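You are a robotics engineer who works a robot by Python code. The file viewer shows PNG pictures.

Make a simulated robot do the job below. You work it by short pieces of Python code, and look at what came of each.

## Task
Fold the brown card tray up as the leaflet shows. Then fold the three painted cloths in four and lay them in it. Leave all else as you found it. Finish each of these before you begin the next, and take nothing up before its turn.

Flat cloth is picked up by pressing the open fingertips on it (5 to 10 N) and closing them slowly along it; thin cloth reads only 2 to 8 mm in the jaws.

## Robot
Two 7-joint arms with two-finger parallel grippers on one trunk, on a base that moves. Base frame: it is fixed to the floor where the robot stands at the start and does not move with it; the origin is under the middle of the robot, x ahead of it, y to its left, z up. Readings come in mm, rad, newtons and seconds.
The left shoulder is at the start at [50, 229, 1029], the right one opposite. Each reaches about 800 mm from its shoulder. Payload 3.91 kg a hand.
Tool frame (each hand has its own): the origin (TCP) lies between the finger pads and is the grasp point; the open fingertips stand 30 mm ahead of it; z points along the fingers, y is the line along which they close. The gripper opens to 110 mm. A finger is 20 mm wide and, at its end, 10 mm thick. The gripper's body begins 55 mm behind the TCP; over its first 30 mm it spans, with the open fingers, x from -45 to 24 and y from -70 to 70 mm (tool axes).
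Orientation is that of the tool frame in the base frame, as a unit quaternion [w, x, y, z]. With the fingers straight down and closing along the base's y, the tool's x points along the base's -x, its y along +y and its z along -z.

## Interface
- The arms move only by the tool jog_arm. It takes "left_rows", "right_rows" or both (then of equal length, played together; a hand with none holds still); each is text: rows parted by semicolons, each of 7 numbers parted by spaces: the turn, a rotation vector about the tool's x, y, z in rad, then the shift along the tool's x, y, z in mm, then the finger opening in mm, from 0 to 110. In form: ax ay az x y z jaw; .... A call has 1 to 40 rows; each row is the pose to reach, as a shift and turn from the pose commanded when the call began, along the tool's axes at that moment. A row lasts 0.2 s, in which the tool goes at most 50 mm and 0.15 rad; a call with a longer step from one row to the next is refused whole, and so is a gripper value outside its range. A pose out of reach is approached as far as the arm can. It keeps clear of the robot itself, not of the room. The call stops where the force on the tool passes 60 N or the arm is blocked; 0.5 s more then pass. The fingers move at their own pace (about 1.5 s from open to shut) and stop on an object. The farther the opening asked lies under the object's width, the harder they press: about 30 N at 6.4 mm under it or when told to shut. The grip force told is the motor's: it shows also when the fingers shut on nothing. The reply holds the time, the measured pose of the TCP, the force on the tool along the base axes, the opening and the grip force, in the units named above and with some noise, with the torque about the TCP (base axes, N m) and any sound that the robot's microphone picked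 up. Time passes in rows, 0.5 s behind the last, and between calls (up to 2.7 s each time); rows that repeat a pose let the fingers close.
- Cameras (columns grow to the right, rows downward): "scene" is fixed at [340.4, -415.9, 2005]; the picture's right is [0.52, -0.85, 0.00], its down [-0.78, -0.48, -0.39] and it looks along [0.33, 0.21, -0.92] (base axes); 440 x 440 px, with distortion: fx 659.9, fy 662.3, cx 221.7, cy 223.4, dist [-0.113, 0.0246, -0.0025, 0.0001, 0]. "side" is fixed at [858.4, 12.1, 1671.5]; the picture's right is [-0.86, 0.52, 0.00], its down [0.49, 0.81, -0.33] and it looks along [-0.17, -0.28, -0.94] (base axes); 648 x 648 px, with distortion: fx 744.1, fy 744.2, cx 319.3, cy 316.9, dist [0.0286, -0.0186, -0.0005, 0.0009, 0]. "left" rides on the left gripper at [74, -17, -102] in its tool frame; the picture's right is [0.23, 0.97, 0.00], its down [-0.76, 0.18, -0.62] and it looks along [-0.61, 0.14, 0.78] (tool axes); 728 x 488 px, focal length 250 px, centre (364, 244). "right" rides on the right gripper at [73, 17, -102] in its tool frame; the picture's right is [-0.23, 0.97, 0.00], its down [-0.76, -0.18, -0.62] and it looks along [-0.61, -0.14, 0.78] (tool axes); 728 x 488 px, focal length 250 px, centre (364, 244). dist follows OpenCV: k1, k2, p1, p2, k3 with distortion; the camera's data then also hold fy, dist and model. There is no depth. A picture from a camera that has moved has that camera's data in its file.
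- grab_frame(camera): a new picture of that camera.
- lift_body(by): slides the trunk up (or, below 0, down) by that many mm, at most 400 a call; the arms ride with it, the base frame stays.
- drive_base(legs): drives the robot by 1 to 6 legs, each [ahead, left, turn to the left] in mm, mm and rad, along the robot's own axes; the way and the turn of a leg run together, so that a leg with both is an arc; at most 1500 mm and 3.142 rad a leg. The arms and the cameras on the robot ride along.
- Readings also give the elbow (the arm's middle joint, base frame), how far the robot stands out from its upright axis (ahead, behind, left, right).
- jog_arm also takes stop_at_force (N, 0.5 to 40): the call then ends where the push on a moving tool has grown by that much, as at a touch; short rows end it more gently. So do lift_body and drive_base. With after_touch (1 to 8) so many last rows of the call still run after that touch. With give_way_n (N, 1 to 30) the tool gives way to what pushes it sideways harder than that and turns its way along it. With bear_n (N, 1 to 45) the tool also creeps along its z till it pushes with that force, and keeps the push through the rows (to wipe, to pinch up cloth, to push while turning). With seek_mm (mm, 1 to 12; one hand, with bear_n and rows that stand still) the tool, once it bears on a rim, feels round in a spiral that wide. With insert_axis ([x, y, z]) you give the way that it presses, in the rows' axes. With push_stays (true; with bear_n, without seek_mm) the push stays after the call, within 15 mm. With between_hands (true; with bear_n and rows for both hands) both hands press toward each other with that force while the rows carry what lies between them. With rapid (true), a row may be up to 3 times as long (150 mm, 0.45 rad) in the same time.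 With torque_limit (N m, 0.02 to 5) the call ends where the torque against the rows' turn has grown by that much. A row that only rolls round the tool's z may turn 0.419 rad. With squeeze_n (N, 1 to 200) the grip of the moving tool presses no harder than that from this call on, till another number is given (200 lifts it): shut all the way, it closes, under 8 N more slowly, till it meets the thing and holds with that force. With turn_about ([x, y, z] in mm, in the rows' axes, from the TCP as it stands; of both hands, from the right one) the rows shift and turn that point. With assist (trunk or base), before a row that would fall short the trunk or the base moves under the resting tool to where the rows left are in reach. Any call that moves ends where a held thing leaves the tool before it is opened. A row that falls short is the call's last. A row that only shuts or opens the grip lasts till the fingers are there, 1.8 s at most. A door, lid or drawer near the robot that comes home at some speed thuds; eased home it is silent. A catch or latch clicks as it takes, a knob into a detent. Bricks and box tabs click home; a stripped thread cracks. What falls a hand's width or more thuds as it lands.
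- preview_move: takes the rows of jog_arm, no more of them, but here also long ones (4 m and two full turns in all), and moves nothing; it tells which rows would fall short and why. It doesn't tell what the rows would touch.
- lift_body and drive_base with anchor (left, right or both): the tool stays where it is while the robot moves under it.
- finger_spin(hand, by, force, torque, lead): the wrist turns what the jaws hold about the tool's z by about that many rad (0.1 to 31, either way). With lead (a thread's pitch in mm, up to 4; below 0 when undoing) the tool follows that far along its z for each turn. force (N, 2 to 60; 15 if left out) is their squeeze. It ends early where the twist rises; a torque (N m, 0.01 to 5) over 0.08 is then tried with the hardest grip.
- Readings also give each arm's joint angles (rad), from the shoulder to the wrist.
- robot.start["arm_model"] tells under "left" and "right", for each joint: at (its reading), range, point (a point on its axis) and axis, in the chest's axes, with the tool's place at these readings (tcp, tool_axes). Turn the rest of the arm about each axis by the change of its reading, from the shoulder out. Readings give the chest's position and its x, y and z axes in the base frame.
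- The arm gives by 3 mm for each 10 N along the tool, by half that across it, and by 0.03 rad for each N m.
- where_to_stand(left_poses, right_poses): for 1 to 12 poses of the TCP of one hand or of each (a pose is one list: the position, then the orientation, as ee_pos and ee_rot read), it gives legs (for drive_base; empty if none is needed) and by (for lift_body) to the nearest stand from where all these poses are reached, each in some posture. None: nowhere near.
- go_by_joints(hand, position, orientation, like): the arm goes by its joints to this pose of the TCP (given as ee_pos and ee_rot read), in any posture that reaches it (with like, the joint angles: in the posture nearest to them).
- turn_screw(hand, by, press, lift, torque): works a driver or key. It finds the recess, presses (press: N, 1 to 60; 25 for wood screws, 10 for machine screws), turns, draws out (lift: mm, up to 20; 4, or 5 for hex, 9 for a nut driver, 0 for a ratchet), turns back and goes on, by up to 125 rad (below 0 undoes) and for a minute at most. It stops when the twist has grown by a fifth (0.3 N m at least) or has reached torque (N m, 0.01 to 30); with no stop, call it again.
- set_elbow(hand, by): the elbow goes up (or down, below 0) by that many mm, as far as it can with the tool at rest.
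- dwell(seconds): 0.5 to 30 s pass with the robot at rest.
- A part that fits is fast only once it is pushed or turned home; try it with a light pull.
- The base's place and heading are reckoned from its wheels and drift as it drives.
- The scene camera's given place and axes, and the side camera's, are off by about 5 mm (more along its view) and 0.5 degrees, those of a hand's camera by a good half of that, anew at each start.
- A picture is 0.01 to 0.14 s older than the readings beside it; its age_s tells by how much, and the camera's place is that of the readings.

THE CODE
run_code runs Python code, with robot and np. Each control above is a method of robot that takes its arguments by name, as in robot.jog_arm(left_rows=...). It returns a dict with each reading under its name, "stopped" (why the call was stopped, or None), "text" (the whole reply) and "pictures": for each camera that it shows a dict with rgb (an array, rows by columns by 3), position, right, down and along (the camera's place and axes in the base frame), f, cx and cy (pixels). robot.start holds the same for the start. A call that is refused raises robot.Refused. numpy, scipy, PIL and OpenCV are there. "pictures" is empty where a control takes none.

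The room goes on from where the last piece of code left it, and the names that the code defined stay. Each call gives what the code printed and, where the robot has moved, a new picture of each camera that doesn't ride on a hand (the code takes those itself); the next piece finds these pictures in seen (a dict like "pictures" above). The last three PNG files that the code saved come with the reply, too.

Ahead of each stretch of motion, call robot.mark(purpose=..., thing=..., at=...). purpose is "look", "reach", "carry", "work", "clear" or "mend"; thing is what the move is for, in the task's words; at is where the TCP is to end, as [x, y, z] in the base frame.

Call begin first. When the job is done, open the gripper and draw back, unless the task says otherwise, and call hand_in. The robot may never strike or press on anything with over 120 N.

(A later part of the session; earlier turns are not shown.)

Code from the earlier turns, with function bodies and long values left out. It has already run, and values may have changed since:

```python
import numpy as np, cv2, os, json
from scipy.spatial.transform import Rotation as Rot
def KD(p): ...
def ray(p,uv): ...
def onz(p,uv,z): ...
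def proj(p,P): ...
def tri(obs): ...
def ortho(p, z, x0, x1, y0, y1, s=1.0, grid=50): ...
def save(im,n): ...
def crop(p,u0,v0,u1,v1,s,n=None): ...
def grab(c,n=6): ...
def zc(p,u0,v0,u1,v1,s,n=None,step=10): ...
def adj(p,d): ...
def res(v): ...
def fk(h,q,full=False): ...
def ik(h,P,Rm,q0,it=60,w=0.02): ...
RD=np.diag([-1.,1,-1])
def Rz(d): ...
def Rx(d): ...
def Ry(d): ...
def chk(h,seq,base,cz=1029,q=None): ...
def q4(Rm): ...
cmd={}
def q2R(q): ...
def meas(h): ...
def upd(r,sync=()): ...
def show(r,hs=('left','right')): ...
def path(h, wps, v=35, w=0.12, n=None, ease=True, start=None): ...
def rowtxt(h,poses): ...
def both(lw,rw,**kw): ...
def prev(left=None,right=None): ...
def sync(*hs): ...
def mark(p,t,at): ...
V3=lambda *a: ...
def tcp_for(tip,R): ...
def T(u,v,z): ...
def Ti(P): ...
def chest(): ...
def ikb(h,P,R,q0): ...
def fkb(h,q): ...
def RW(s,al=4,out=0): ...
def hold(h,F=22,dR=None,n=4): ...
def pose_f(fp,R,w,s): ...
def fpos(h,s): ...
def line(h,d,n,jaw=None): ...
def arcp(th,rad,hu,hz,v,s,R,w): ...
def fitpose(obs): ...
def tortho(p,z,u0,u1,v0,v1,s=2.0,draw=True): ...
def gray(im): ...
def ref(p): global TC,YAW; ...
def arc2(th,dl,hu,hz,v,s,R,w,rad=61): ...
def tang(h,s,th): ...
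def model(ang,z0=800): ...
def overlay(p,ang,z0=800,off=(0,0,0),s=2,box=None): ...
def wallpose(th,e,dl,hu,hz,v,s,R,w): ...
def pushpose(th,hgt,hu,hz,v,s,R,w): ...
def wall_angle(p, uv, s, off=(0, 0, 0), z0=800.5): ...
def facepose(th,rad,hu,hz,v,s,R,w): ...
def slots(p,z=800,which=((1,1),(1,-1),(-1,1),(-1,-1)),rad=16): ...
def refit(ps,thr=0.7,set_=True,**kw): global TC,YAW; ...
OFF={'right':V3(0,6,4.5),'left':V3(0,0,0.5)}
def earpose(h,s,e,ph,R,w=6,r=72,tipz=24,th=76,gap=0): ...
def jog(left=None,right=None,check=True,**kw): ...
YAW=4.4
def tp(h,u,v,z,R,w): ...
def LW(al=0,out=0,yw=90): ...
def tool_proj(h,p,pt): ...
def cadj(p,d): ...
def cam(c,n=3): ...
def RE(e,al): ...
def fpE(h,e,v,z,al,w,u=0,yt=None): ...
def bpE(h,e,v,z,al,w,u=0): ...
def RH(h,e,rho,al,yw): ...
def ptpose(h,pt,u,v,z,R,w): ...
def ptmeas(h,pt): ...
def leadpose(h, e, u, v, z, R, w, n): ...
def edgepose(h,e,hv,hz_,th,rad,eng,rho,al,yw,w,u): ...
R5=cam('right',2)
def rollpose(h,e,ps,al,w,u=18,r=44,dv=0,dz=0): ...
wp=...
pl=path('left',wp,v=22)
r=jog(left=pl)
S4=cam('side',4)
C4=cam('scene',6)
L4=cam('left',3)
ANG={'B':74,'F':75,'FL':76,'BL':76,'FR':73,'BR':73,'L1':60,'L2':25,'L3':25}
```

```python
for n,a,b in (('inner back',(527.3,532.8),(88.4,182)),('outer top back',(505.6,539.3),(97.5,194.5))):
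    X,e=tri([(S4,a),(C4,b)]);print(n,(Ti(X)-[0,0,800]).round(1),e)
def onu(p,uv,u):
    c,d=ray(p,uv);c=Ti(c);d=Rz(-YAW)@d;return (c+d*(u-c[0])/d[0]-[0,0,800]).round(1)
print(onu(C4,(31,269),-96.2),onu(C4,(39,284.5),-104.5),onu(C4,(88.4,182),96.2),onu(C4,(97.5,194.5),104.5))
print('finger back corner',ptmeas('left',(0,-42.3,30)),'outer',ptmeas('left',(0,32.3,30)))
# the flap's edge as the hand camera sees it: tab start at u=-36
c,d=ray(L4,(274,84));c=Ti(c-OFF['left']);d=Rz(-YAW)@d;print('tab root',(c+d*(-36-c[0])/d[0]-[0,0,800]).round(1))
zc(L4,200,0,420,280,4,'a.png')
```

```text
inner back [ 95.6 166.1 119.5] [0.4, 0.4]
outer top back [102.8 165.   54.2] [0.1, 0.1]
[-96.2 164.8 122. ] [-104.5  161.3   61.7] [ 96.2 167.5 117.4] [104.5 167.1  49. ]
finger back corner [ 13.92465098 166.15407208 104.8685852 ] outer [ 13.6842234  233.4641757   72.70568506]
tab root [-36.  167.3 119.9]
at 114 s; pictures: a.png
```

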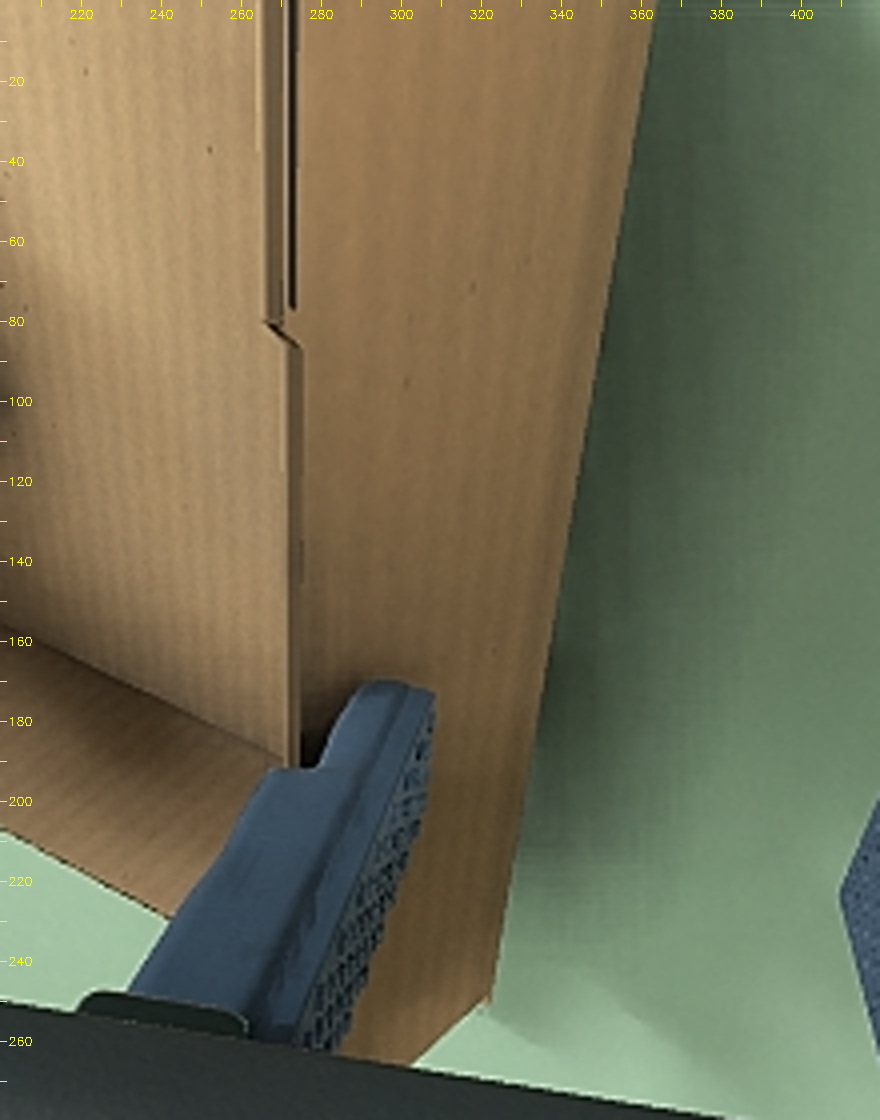

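```python
def link(h,e,th,D,al,w,rb=52,gap=1,u=16,dv=0):
    t,d=np.radians(th),np.radians(D);m=(t+d)/2
    H2=np.array([127.3+dv,-1.25])+64.6*np.array([np.cos(t),np.sin(t)])+5.3*np.array([np.cos(m),np.sin(m)])
    r=rb if D<180-al else rb-10
    q=H2+r*np.array([np.cos(d),np.sin(d)])+1.25*np.array([np.sin(d),-np.cos(d)])
    R=RH(h,e,0,al,0);a=np.radians(al)
    if w is None:
        nn=np.array([np.sin(t),-np.cos(t)]);w=(1.25+gap-(q-[127.3+dv,-1.25])@nn)/(np.array([np.cos(a),-np.sin(a)])@nn)
    c=V3(0,-e*(w/2+(10 if D<180-al else 0)),30)
    return ptpose(h,c,u,e*q[0],q[1],R,w)
sync('left');cmd['left'][2]=64
tb=[(55,87,26,64),(61,94,26,64),(68,102,26,64),(75,112,26,64),(80,125,26,64),(81,139,26,63),(81,153,26,61),(81,166,26,58)]
pl=[link('left',1,*x) for x in tb]
for p in pl: print(round(p[2],1),Ti(p[0]+p[1]@V3(0,-p[2]/2-10,30)-OFF['left']).round(1),Ti(p[0]+p[1]@V3(0,p[2]/2,30)-OFF['left']).round(1))
mark('work','brown card tray',pl[-1][0])
r=jog(left=pl,stop_at_force=12)
S4=cam('side',4);C4=cam('scene',6);L4=cam('left',3)
ANG={'B':80,'F':80,'FL':90,'BL':90,'FR':73,'BR':73,'L1':81,'L2':42,'L3':42}
save(overlay(L4,ANG,799.4,off=OFF['left']),'a.png')
save(np.hstack([overlay(S4,ANG,800,s=4,box=(440,340,648,570)),zc(S4,440,340,648,570,4)]),'b.png')
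save(np.hstack([overlay(C4,ANG,800,s=6,box=(30,180,150,320)),zc(C4,30,180,150,320,6)]),'c.png')
```

```text
64 [ 16.  170.  908.5] [ 16.  236.6 876.1]
64 [ 16.  157.4 912.4] [ 16.  223.9 879.9]
64 [ 16.  142.4 915. ] [ 16.  208.9 882.6]
64 [ 16.  125.4 915.1] [ 16.  191.9 882.7]
64 [ 16.  108.6 910.9] [ 16.  175.1 878.4]
63 [ 16.   97.2 902.6] [ 16.  162.8 870.6]
61 [ 16.   89.2 892. ] [ 16.  153.  860.9]
58 [ 16.   85.  882.7] [ 16.  146.2 852.9]
t=119.0 stop=None ["left joints allow a turn about the tool's z of: [0.873, -5.411]", 'stops so far: 1, the hardest at 68 N']
  left p=[587.9, 52.5, 895.5] F=[0.7, -1.1, 5.7] T=[-0.23, 0.04, 0.0] w=58.6 g=2.0 q=[1.72, 0.94, -1.62, 2.02, -1.27, 1.17, -2.02]
at 119 s; pictures: scene, side, a.png, b.png, c.png
```

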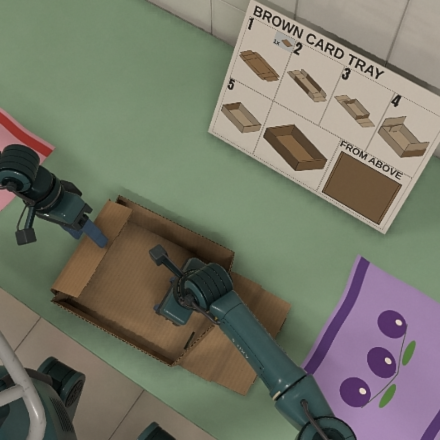

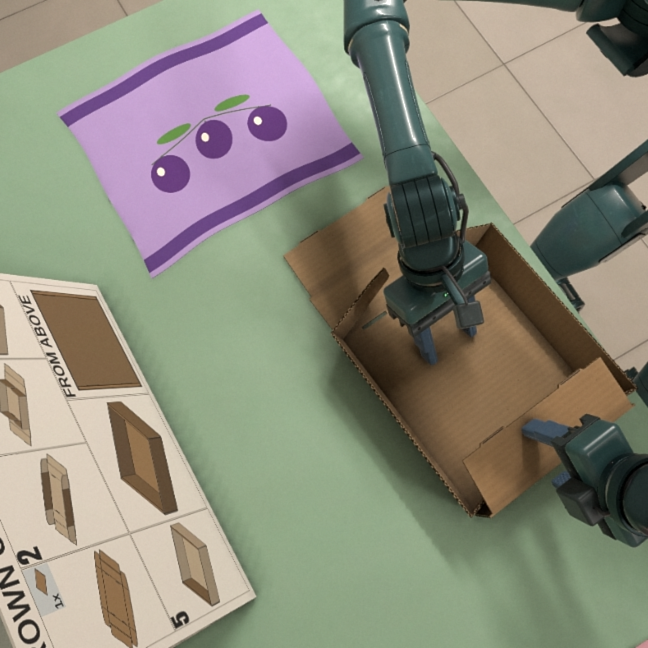

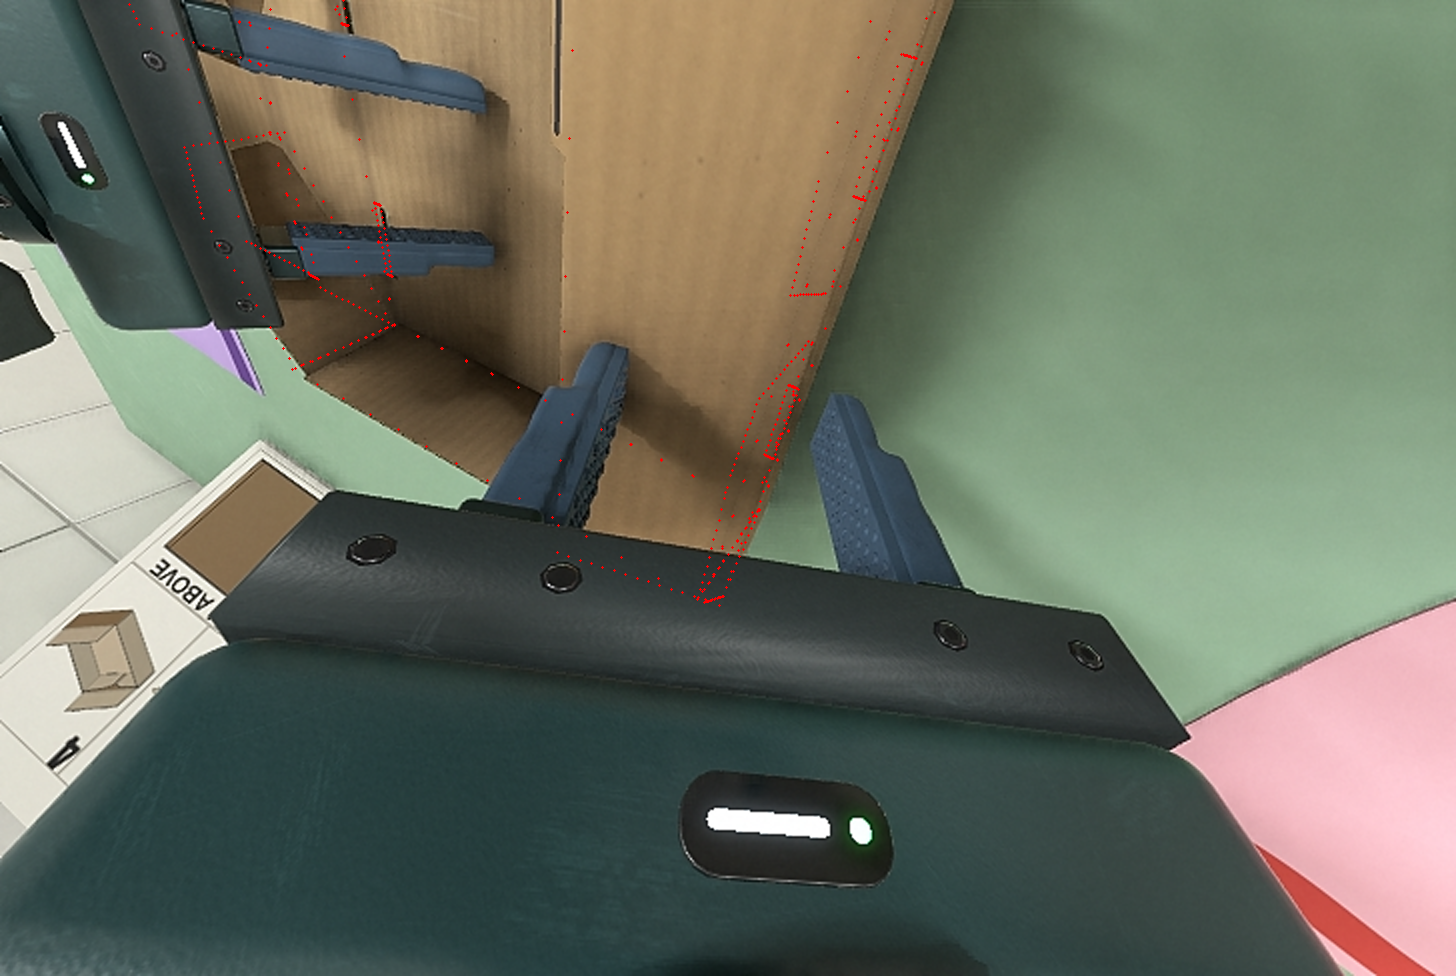

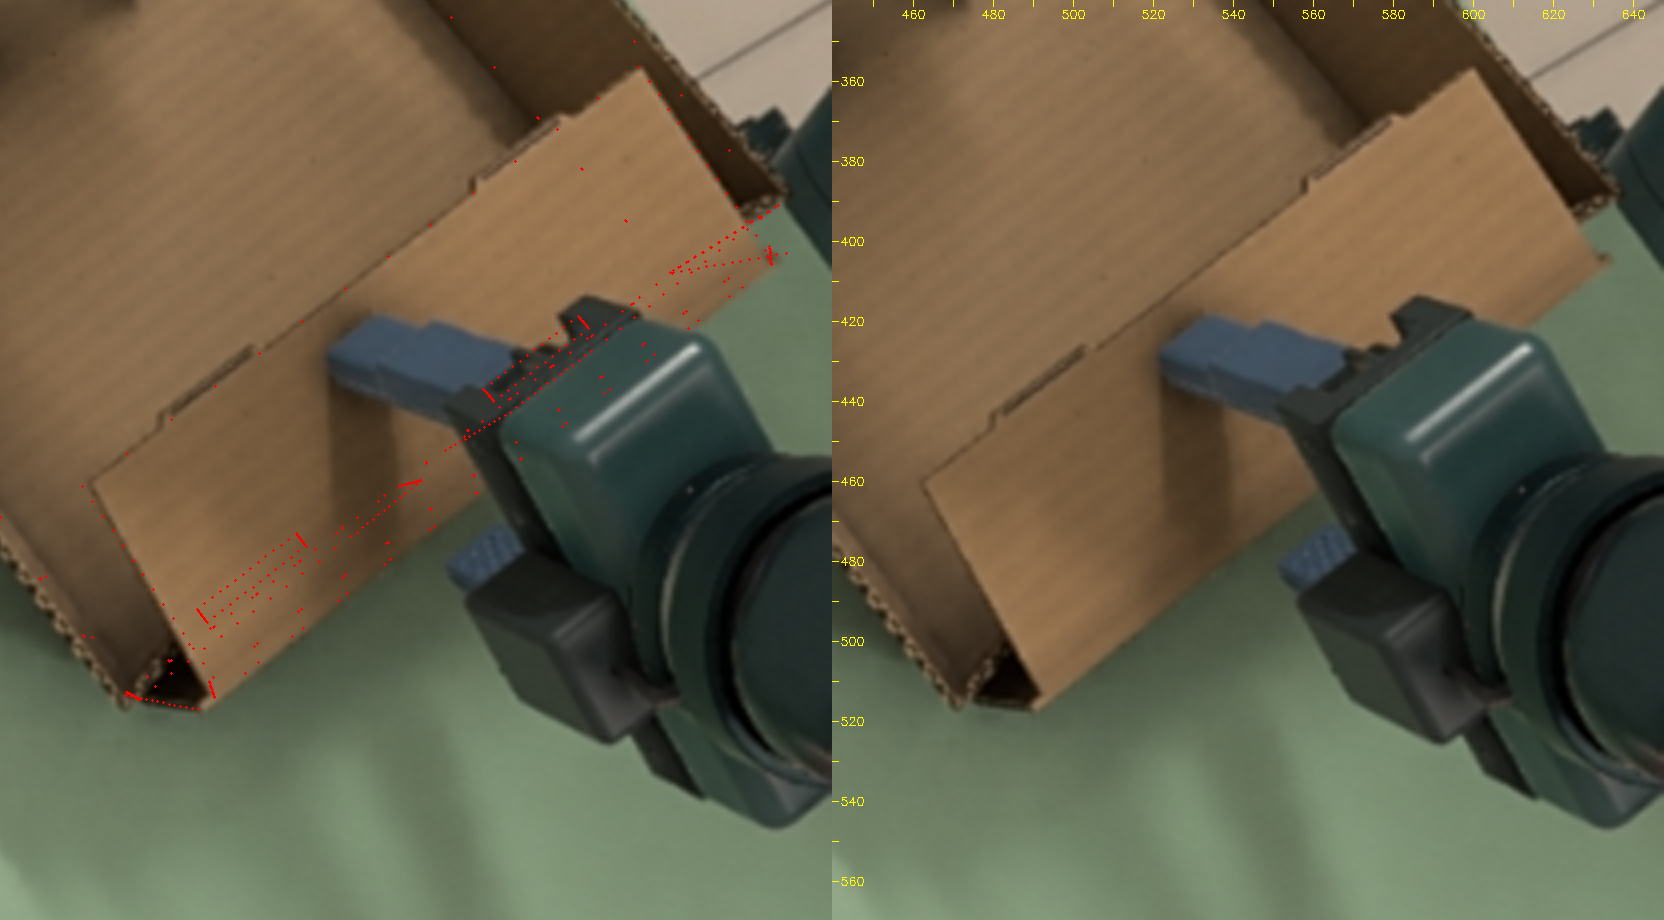

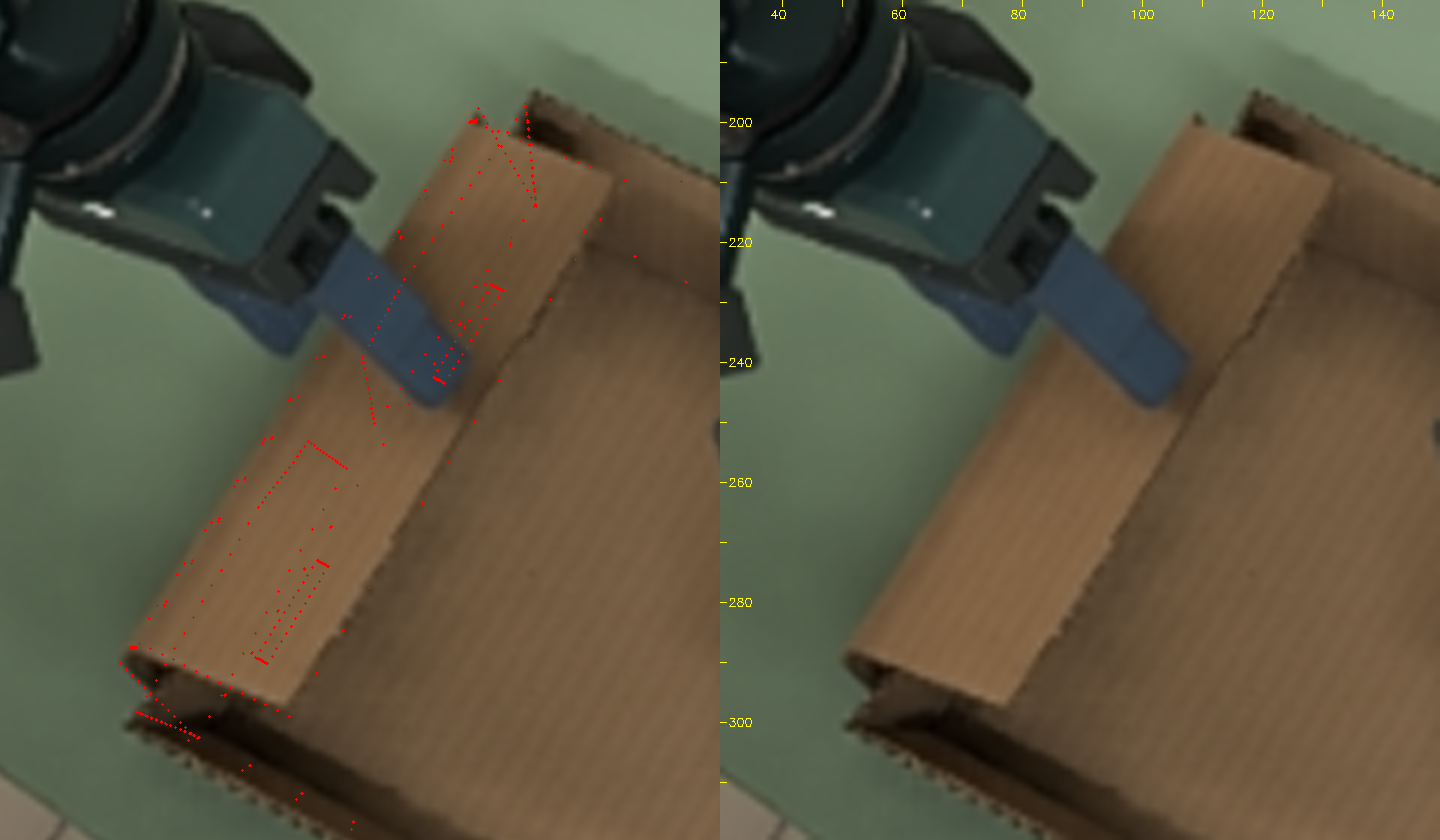

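```python
tb=[(81,178,24,54),(82,190,20,None),(83,202,16,None),(84,214,12,None),(85,226,8,None),(86,236,5,None)]
pl=[link('left',1,*x,gap=1.5) for x in tb]
for p in pl: print(round(p[2],1),Ti(p[0]+p[1]@V3(0,-p[2]/2,30)-OFF['left']).round(1),Ti(p[0]+p[1]@V3(0,p[2]/2,30)-OFF['left']).round(1))
mark('work','brown card tray',pl[-1][0])
r=jog(left=pl,stop_at_force=9)
w_=r['left_grip_width'];print(ptmeas('left',(0,-w_/2,30)),ptmeas('left',(0,w_/2,30)))
S4=cam('side',4);C4=cam('scene',6);L4=cam('left',3)
ANG={'B':84,'F':84,'FL':90,'BL':90,'FR':73,'BR':73,'L1':86,'L2':73,'L3':73}
save(overlay(L4,ANG,799.4,off=OFF['left']),'a.png')
save(np.hstack([overlay(S4,ANG,800,s=4,box=(440,340,648,570)),zc(S4,440,340,648,570,4)]),'b.png')
save(np.hstack([overlay(C4,ANG,800,s=6,box=(30,180,150,320)),zc(C4,30,180,150,320,6)]),'c.png')
```

```text
54 [ 16.   92.1 869.4] [ 16.  141.4 847.4]
48.4 [ 16.   90.9 860.3] [ 16.  136.4 843.8]
45.2 [ 16.   91.6 851.5] [ 16.  135.  839.1]
40.8 [ 16.   94.  843.3] [ 16.  133.9 834.8]
35.2 [ 16.  98. 836.] [ 16.  132.9 831.1]
30.0 [ 16.  102.3 830.8] [ 16.  132.1 828.2]
t=121.1 stop=None ["left joints allow a turn about the tool's z of: [1.047, -4.887]", 'stops so far: 1, the hardest at 68 N']
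  left p=[589.0, 38.6, 862.8] F=[-0.9, -1.5, 5.6] T=[-0.18, 0.0, -0.01] w=30.1 g=0.9 q=[1.78, 0.68, -1.74, 1.95, -1.41, 1.39, -1.82]
[ 16.59516523 100.67224186  33.34740382] [ 16.49137117 130.63880621  30.51822578]
at 121 s; pictures: scene, side, a.png, b.png, c.png
```

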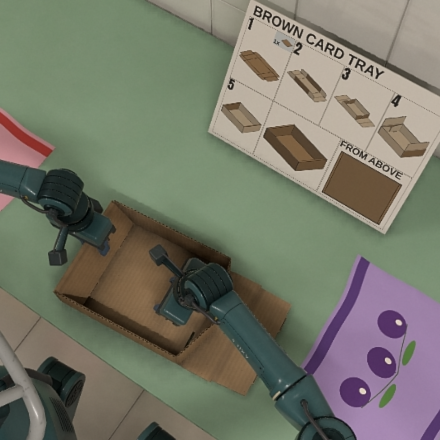

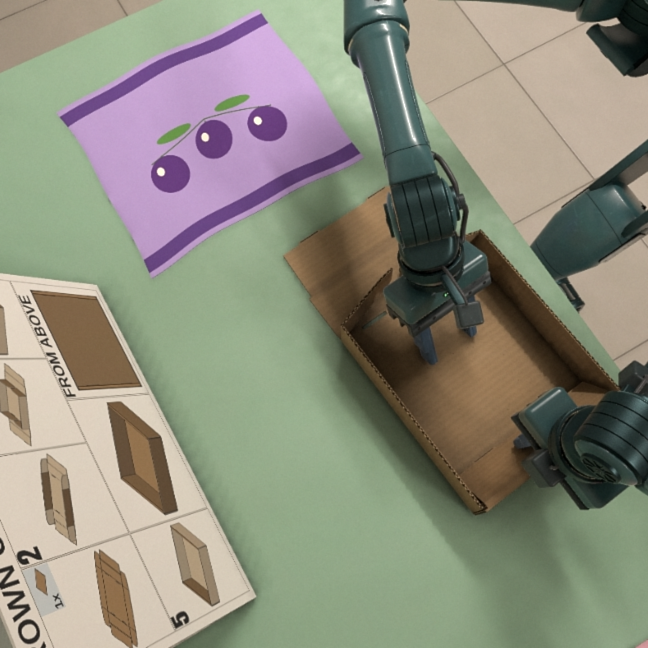

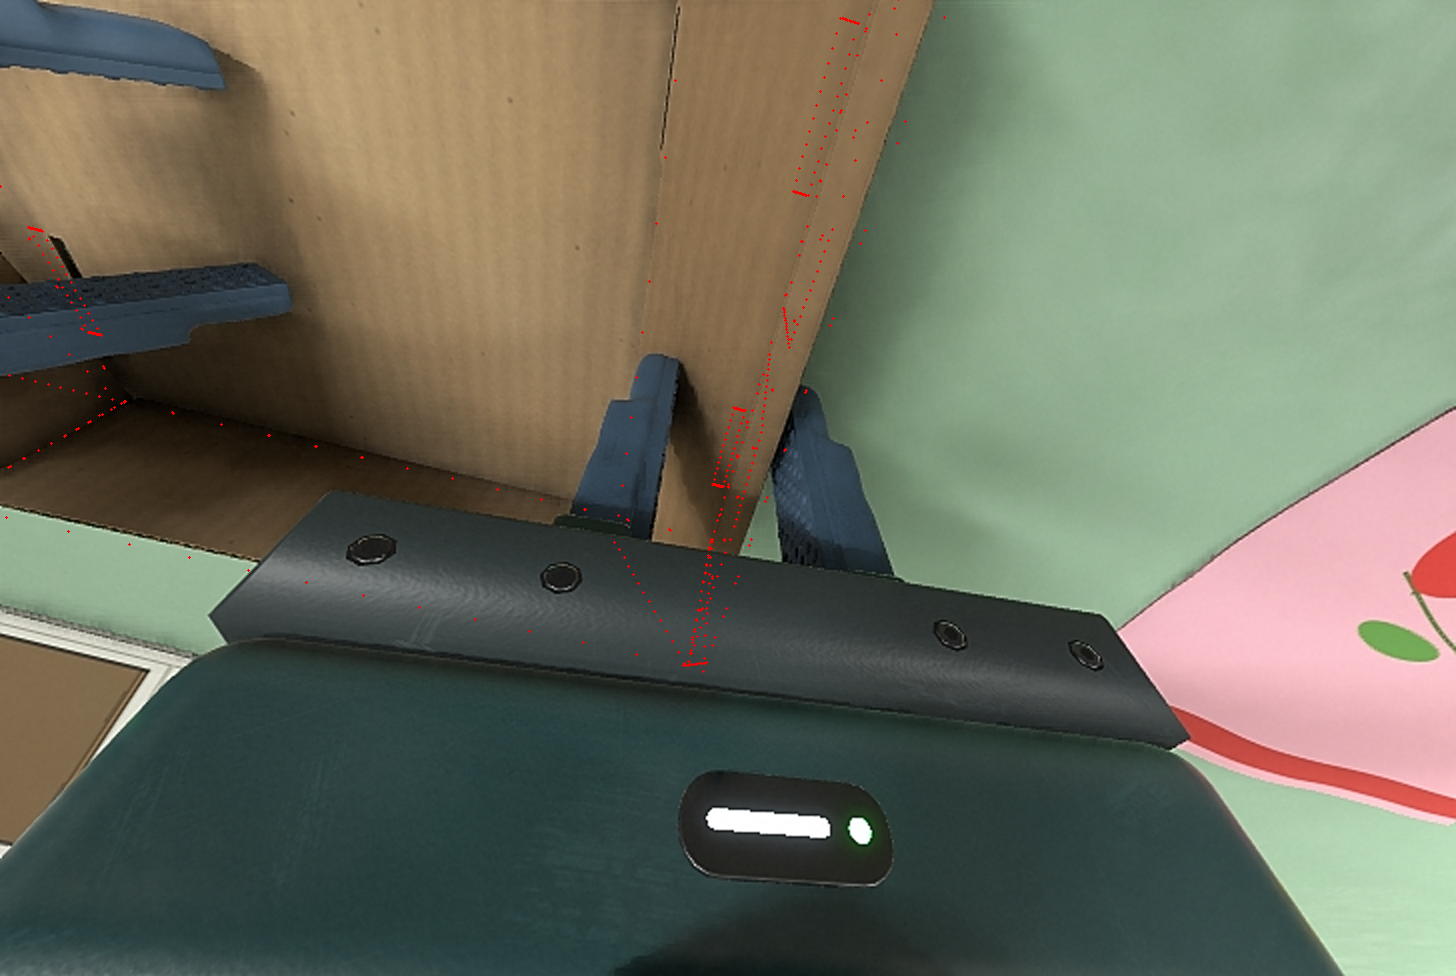

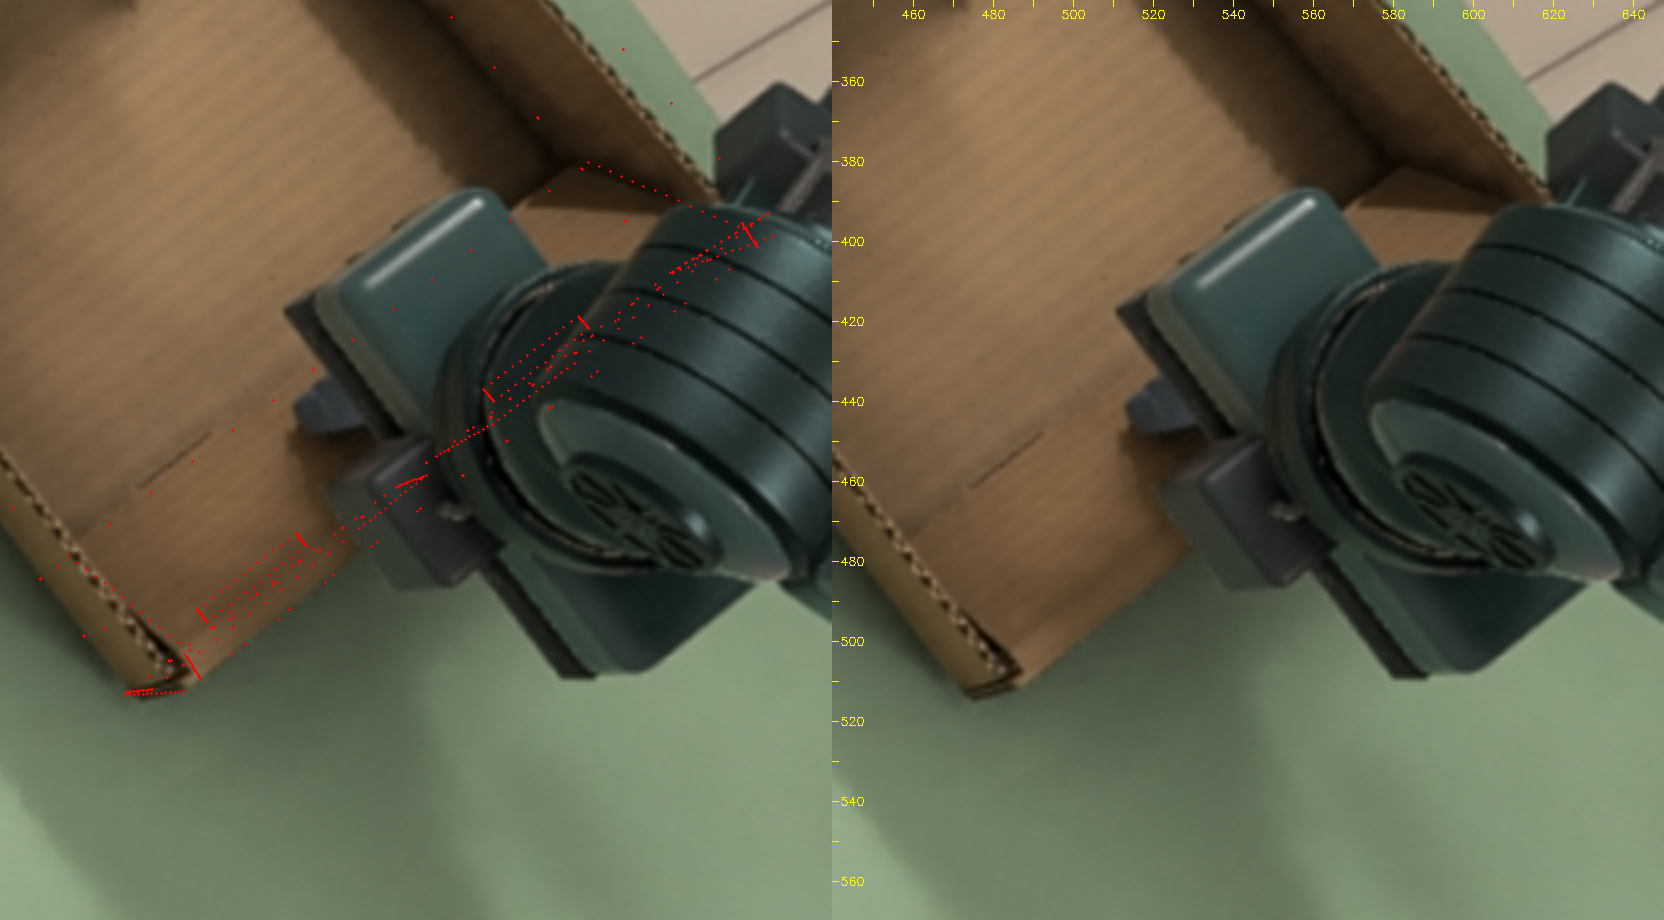

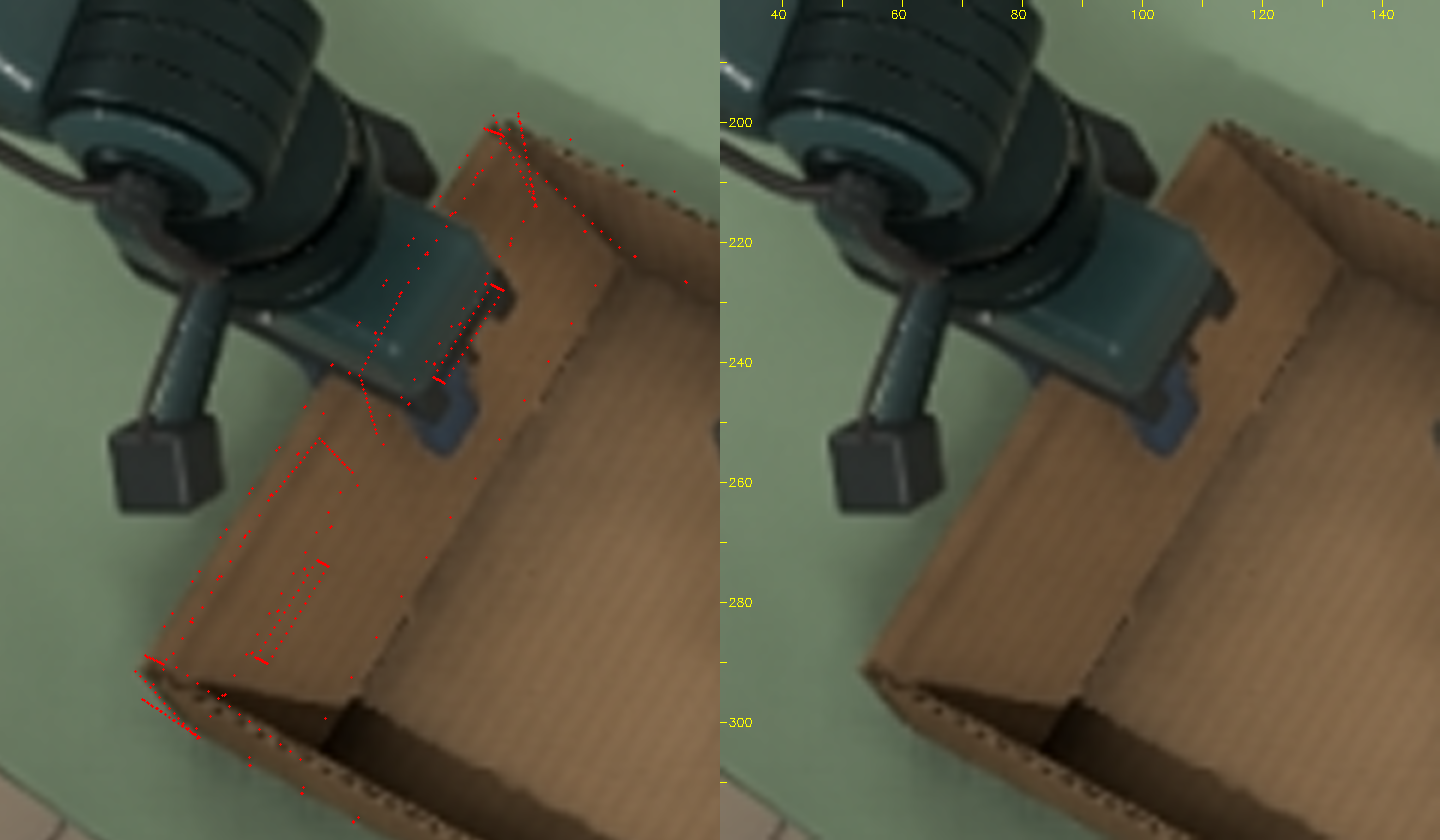

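```python
tb=[(87,245,3,None),(88,254,1.5,None),(89,262,0,None),(90,269,0,None)]
pl=[link('left',1,*x,gap=0.8,rb=55) for x in tb]
for p in pl: print(round(p[2],1),Ti(p[0]+p[1]@V3(0,-p[2]/2,30)-OFF['left']).round(1),Ti(p[0]+p[1]@V3(0,p[2]/2,30)-OFF['left']).round(1))
mark('work','brown card tray',pl[-1][0])
r=jog(left=pl,stop_at_force=12,squeeze_n=20)
w_=r['left_grip_width'];print(ptmeas('left',(0,-w_/2,30)),ptmeas('left',(0,w_/2,30)));show(r,('right',))
S4=cam('side',4);C4=cam('scene',6);L4=cam('left',3)
ANG={'B':90,'F':90,'FL':90,'BL':90,'FR':73,'BR':73,'L1':90,'L2':90,'L3':90}
save(cv2.resize(L4['rgb'],None,fx=2,fy=2,interpolation=cv2.INTER_CUBIC),'a.png')
save(np.hstack([overlay(S4,ANG,800,s=4,box=(440,340,648,570)),zc(S4,440,340,648,570,4)]),'b.png')
save(np.hstack([overlay(C4,ANG,800,s=6,box=(30,180,150,320)),zc(C4,30,180,150,320,6)]),'c.png')
```

```text
25.3 [ 16.  105.4 824.3] [ 16.  130.6 823. ]
19.4 [ 16.  110.7 821.2] [ 16.  130.1 820.7]
14.1 [ 16.  115.6 819.4] [ 16.  129.7 819.4]
9.4 [ 16.  120.  818.4] [ 16.  129.4 818.4]
  ! left off by [ 0.9 -4.6  7.4]
t=122.3 stop=None ["left joints allow a turn about the tool's z of: [1.222, -5.061]", 'stops so far: 1, the hardest at 68 N']
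  left p=[588.9, 40.1, 856.8] F=[-0.8, -8.0, 14.2] T=[-0.34, -0.19, 0.11] w=20.6 g=17.4 q=[1.78, 0.64, -1.76, 1.94, -1.44, 1.43, -1.8]
[ 16.75213913 109.13442473  25.99314628] [ 16.64191205 129.73070735  25.61765706]
t=122.3 stop=None ["left joints allow a turn about the tool's z of: [1.222, -5.061]", 'stops so far: 1, the hardest at 68 N']
  right p=[588.3, -137.9, 836.4] F=[-1.3, -1.0, 23.4] T=[0.03, 0.26, -0.02] w=49.7 g=0.1 q=[1.53, 0.73, -1.6, 1.94, -1.41, 1.12, -0.48]
at 122 s; pictures: scene, side, a.png, b.png, c.png
```

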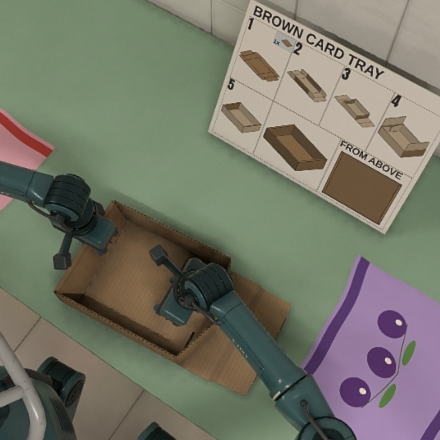

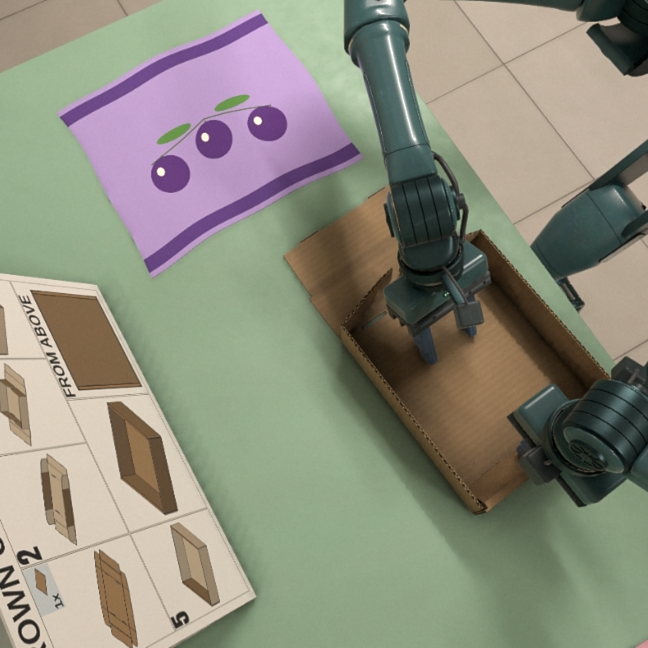

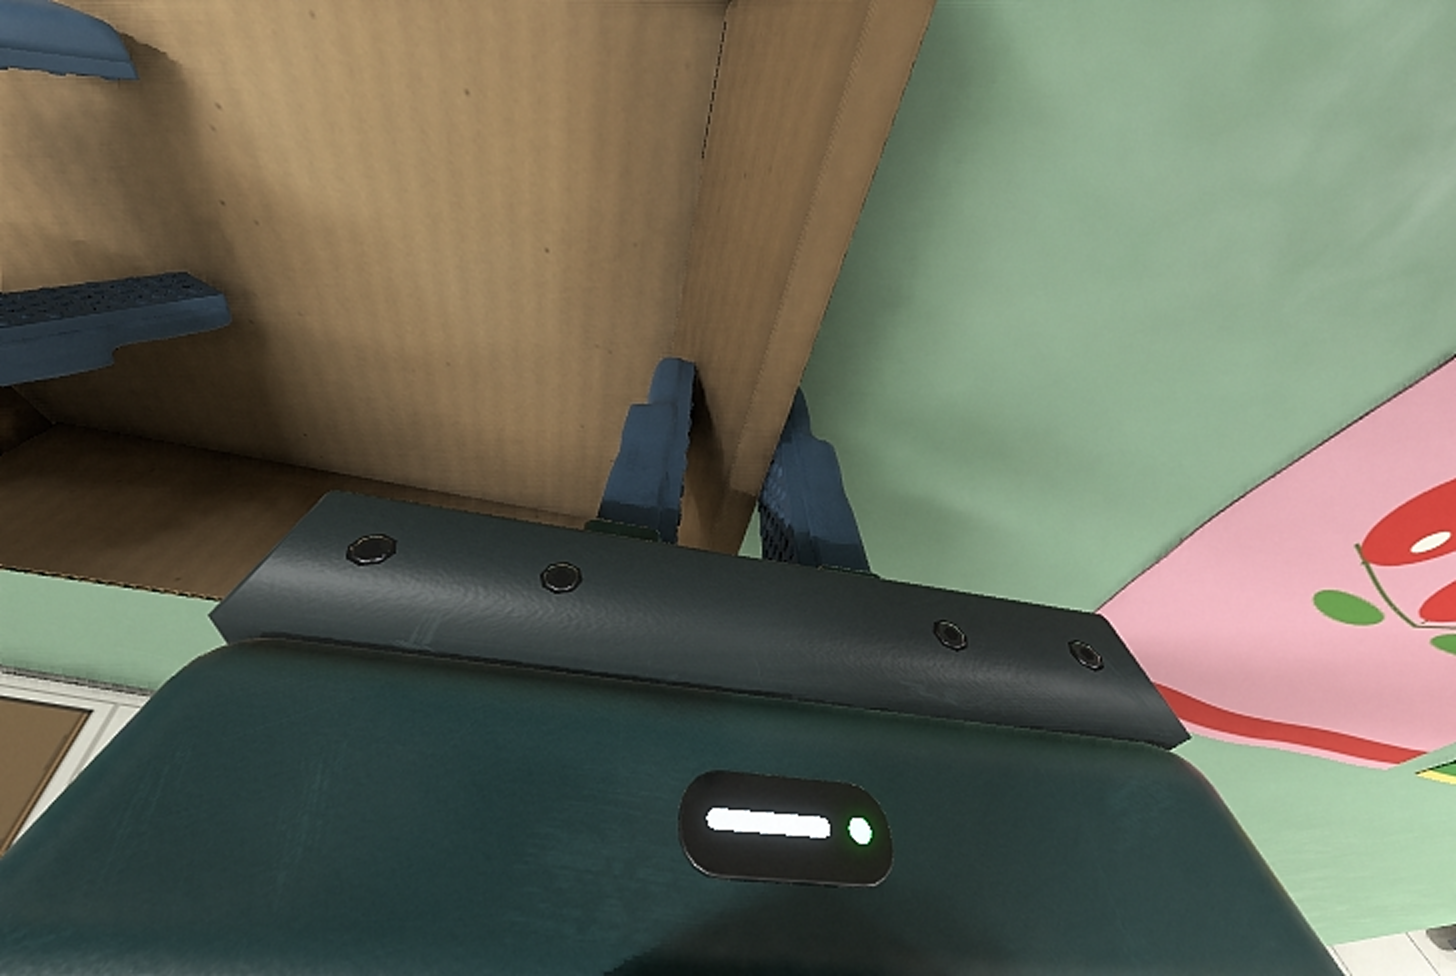

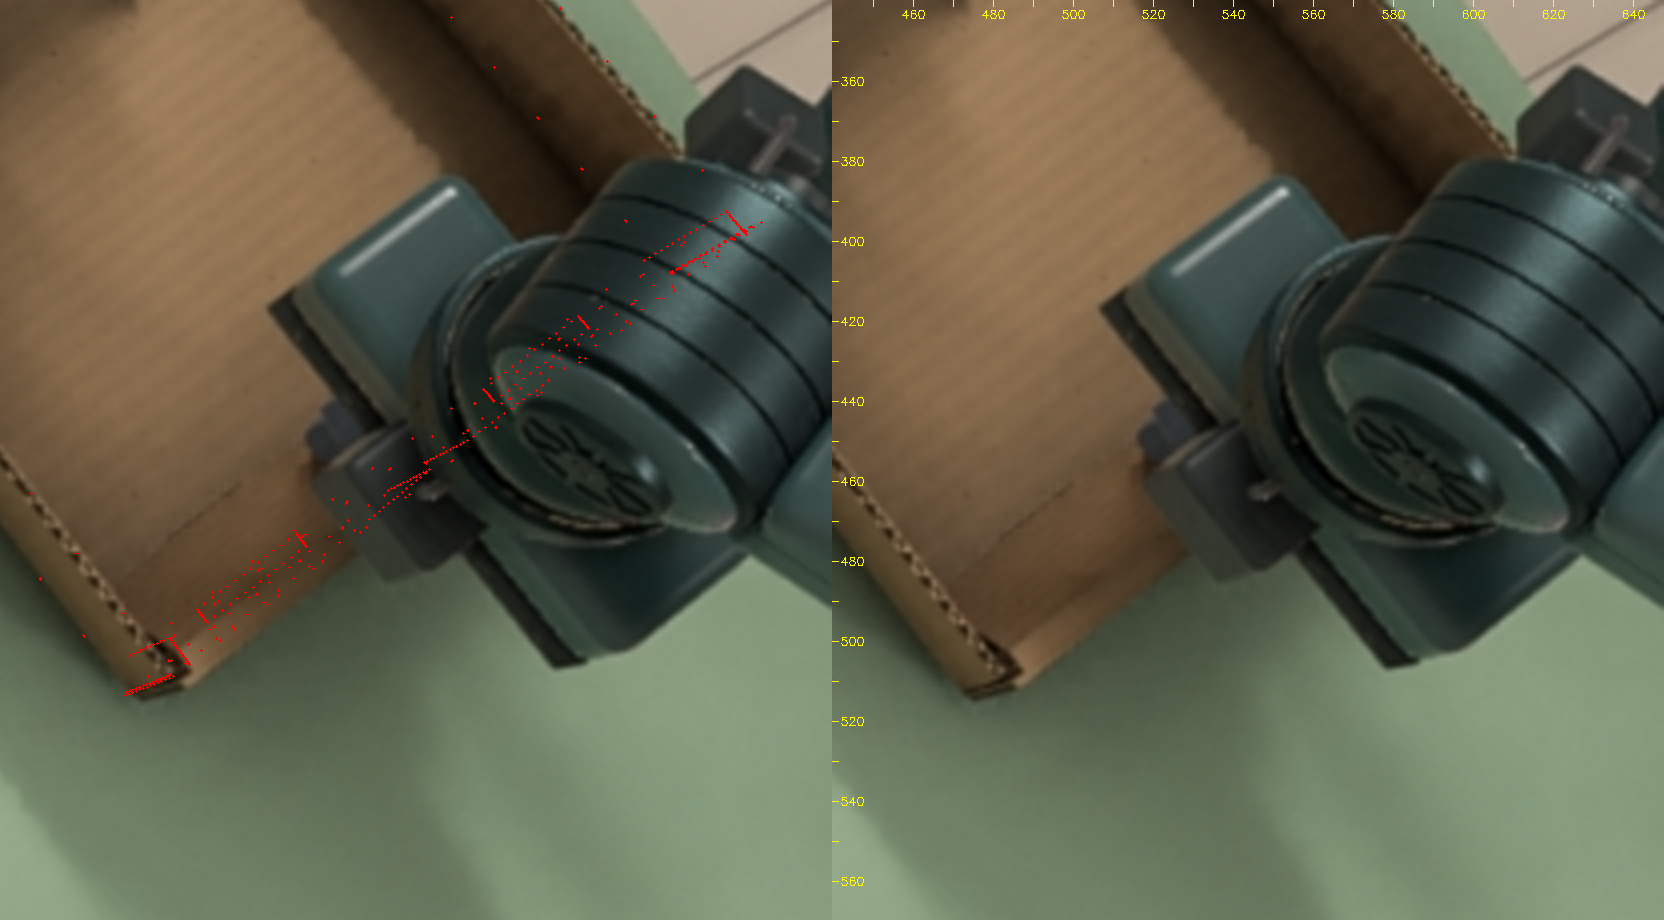

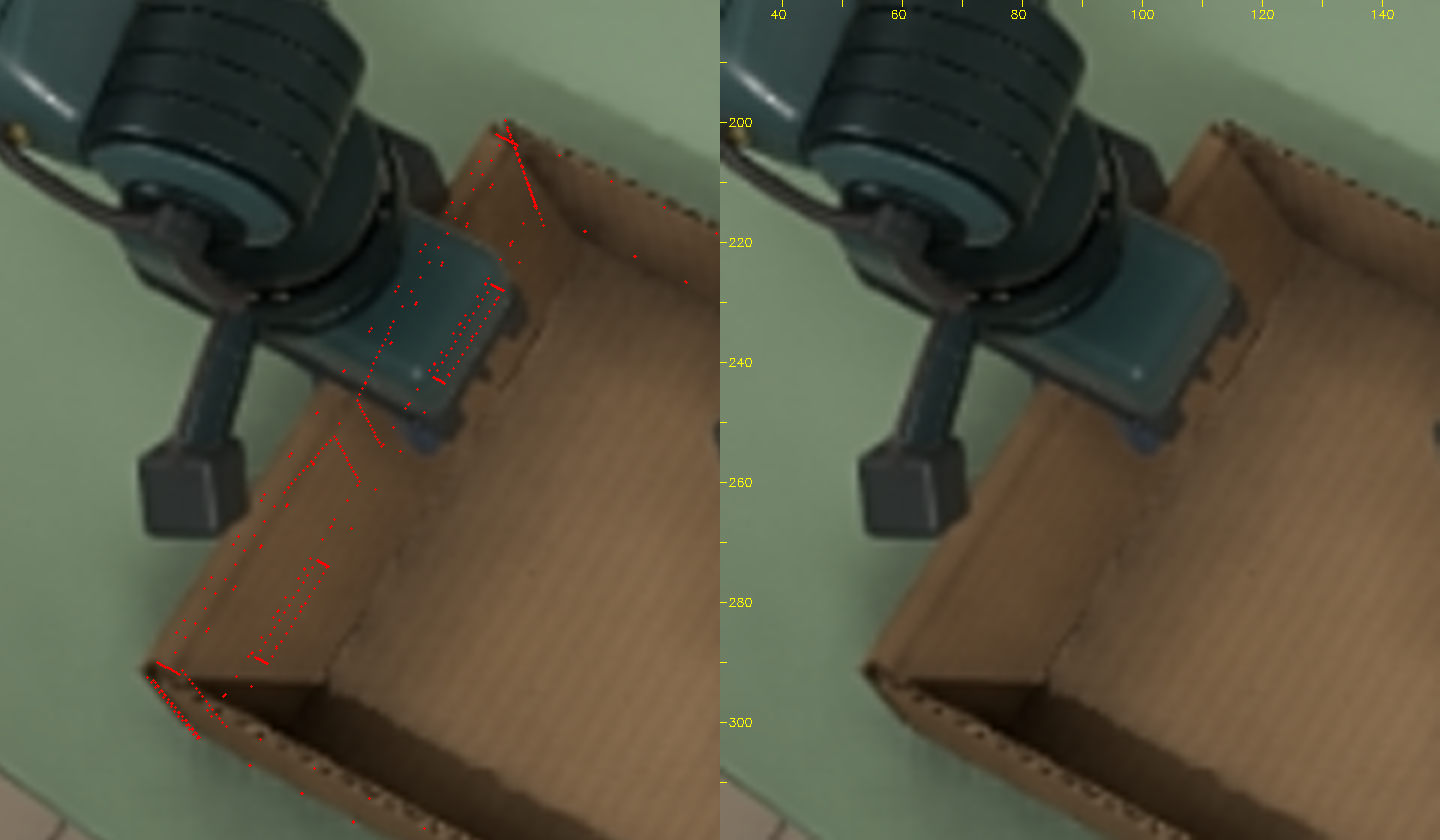

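```python
R00=RH('left',1,0,0,0)
def pinch(h,e,vo,z,w,u=16): return ptpose(h,(0,e*w/2,30),u,e*vo,z,RH(h,e,0,0,0),w)
pl=[pinch('left',1,130.5,z,w_) for z,w_ in ((21,26),(15,30),(8,33),(3,34))]
mark('work','brown card tray',pl[-1][0])
r=jog(left=pl,squeeze_n=22)
w_=r['left_grip_width'];print(ptmeas('left',(0,-w_/2,30)),ptmeas('left',(0,w_/2,30)))
L4=cam('left',3);zc(L4,280,0,480,280,4,'a.png')
```

```text
t=124.0 stop=None ["left joints allow a turn about the tool's z of: [1.222, -5.061]", 'stops so far: 1, the hardest at 68 N']
  left p=[589.2, 33.2, 834.4] F=[-0.1, -0.8, 0.9] T=[-0.07, -0.06, -0.01] w=34.0 g=0.7 q=[1.75, 0.6, -1.81, 1.92, -1.47, 1.4, -1.77]
[16.38228609 95.95803467  3.46685893] [ 16.13059553 129.95684246   3.33374126]
at 124 s; pictures: scene, side, a.png
```

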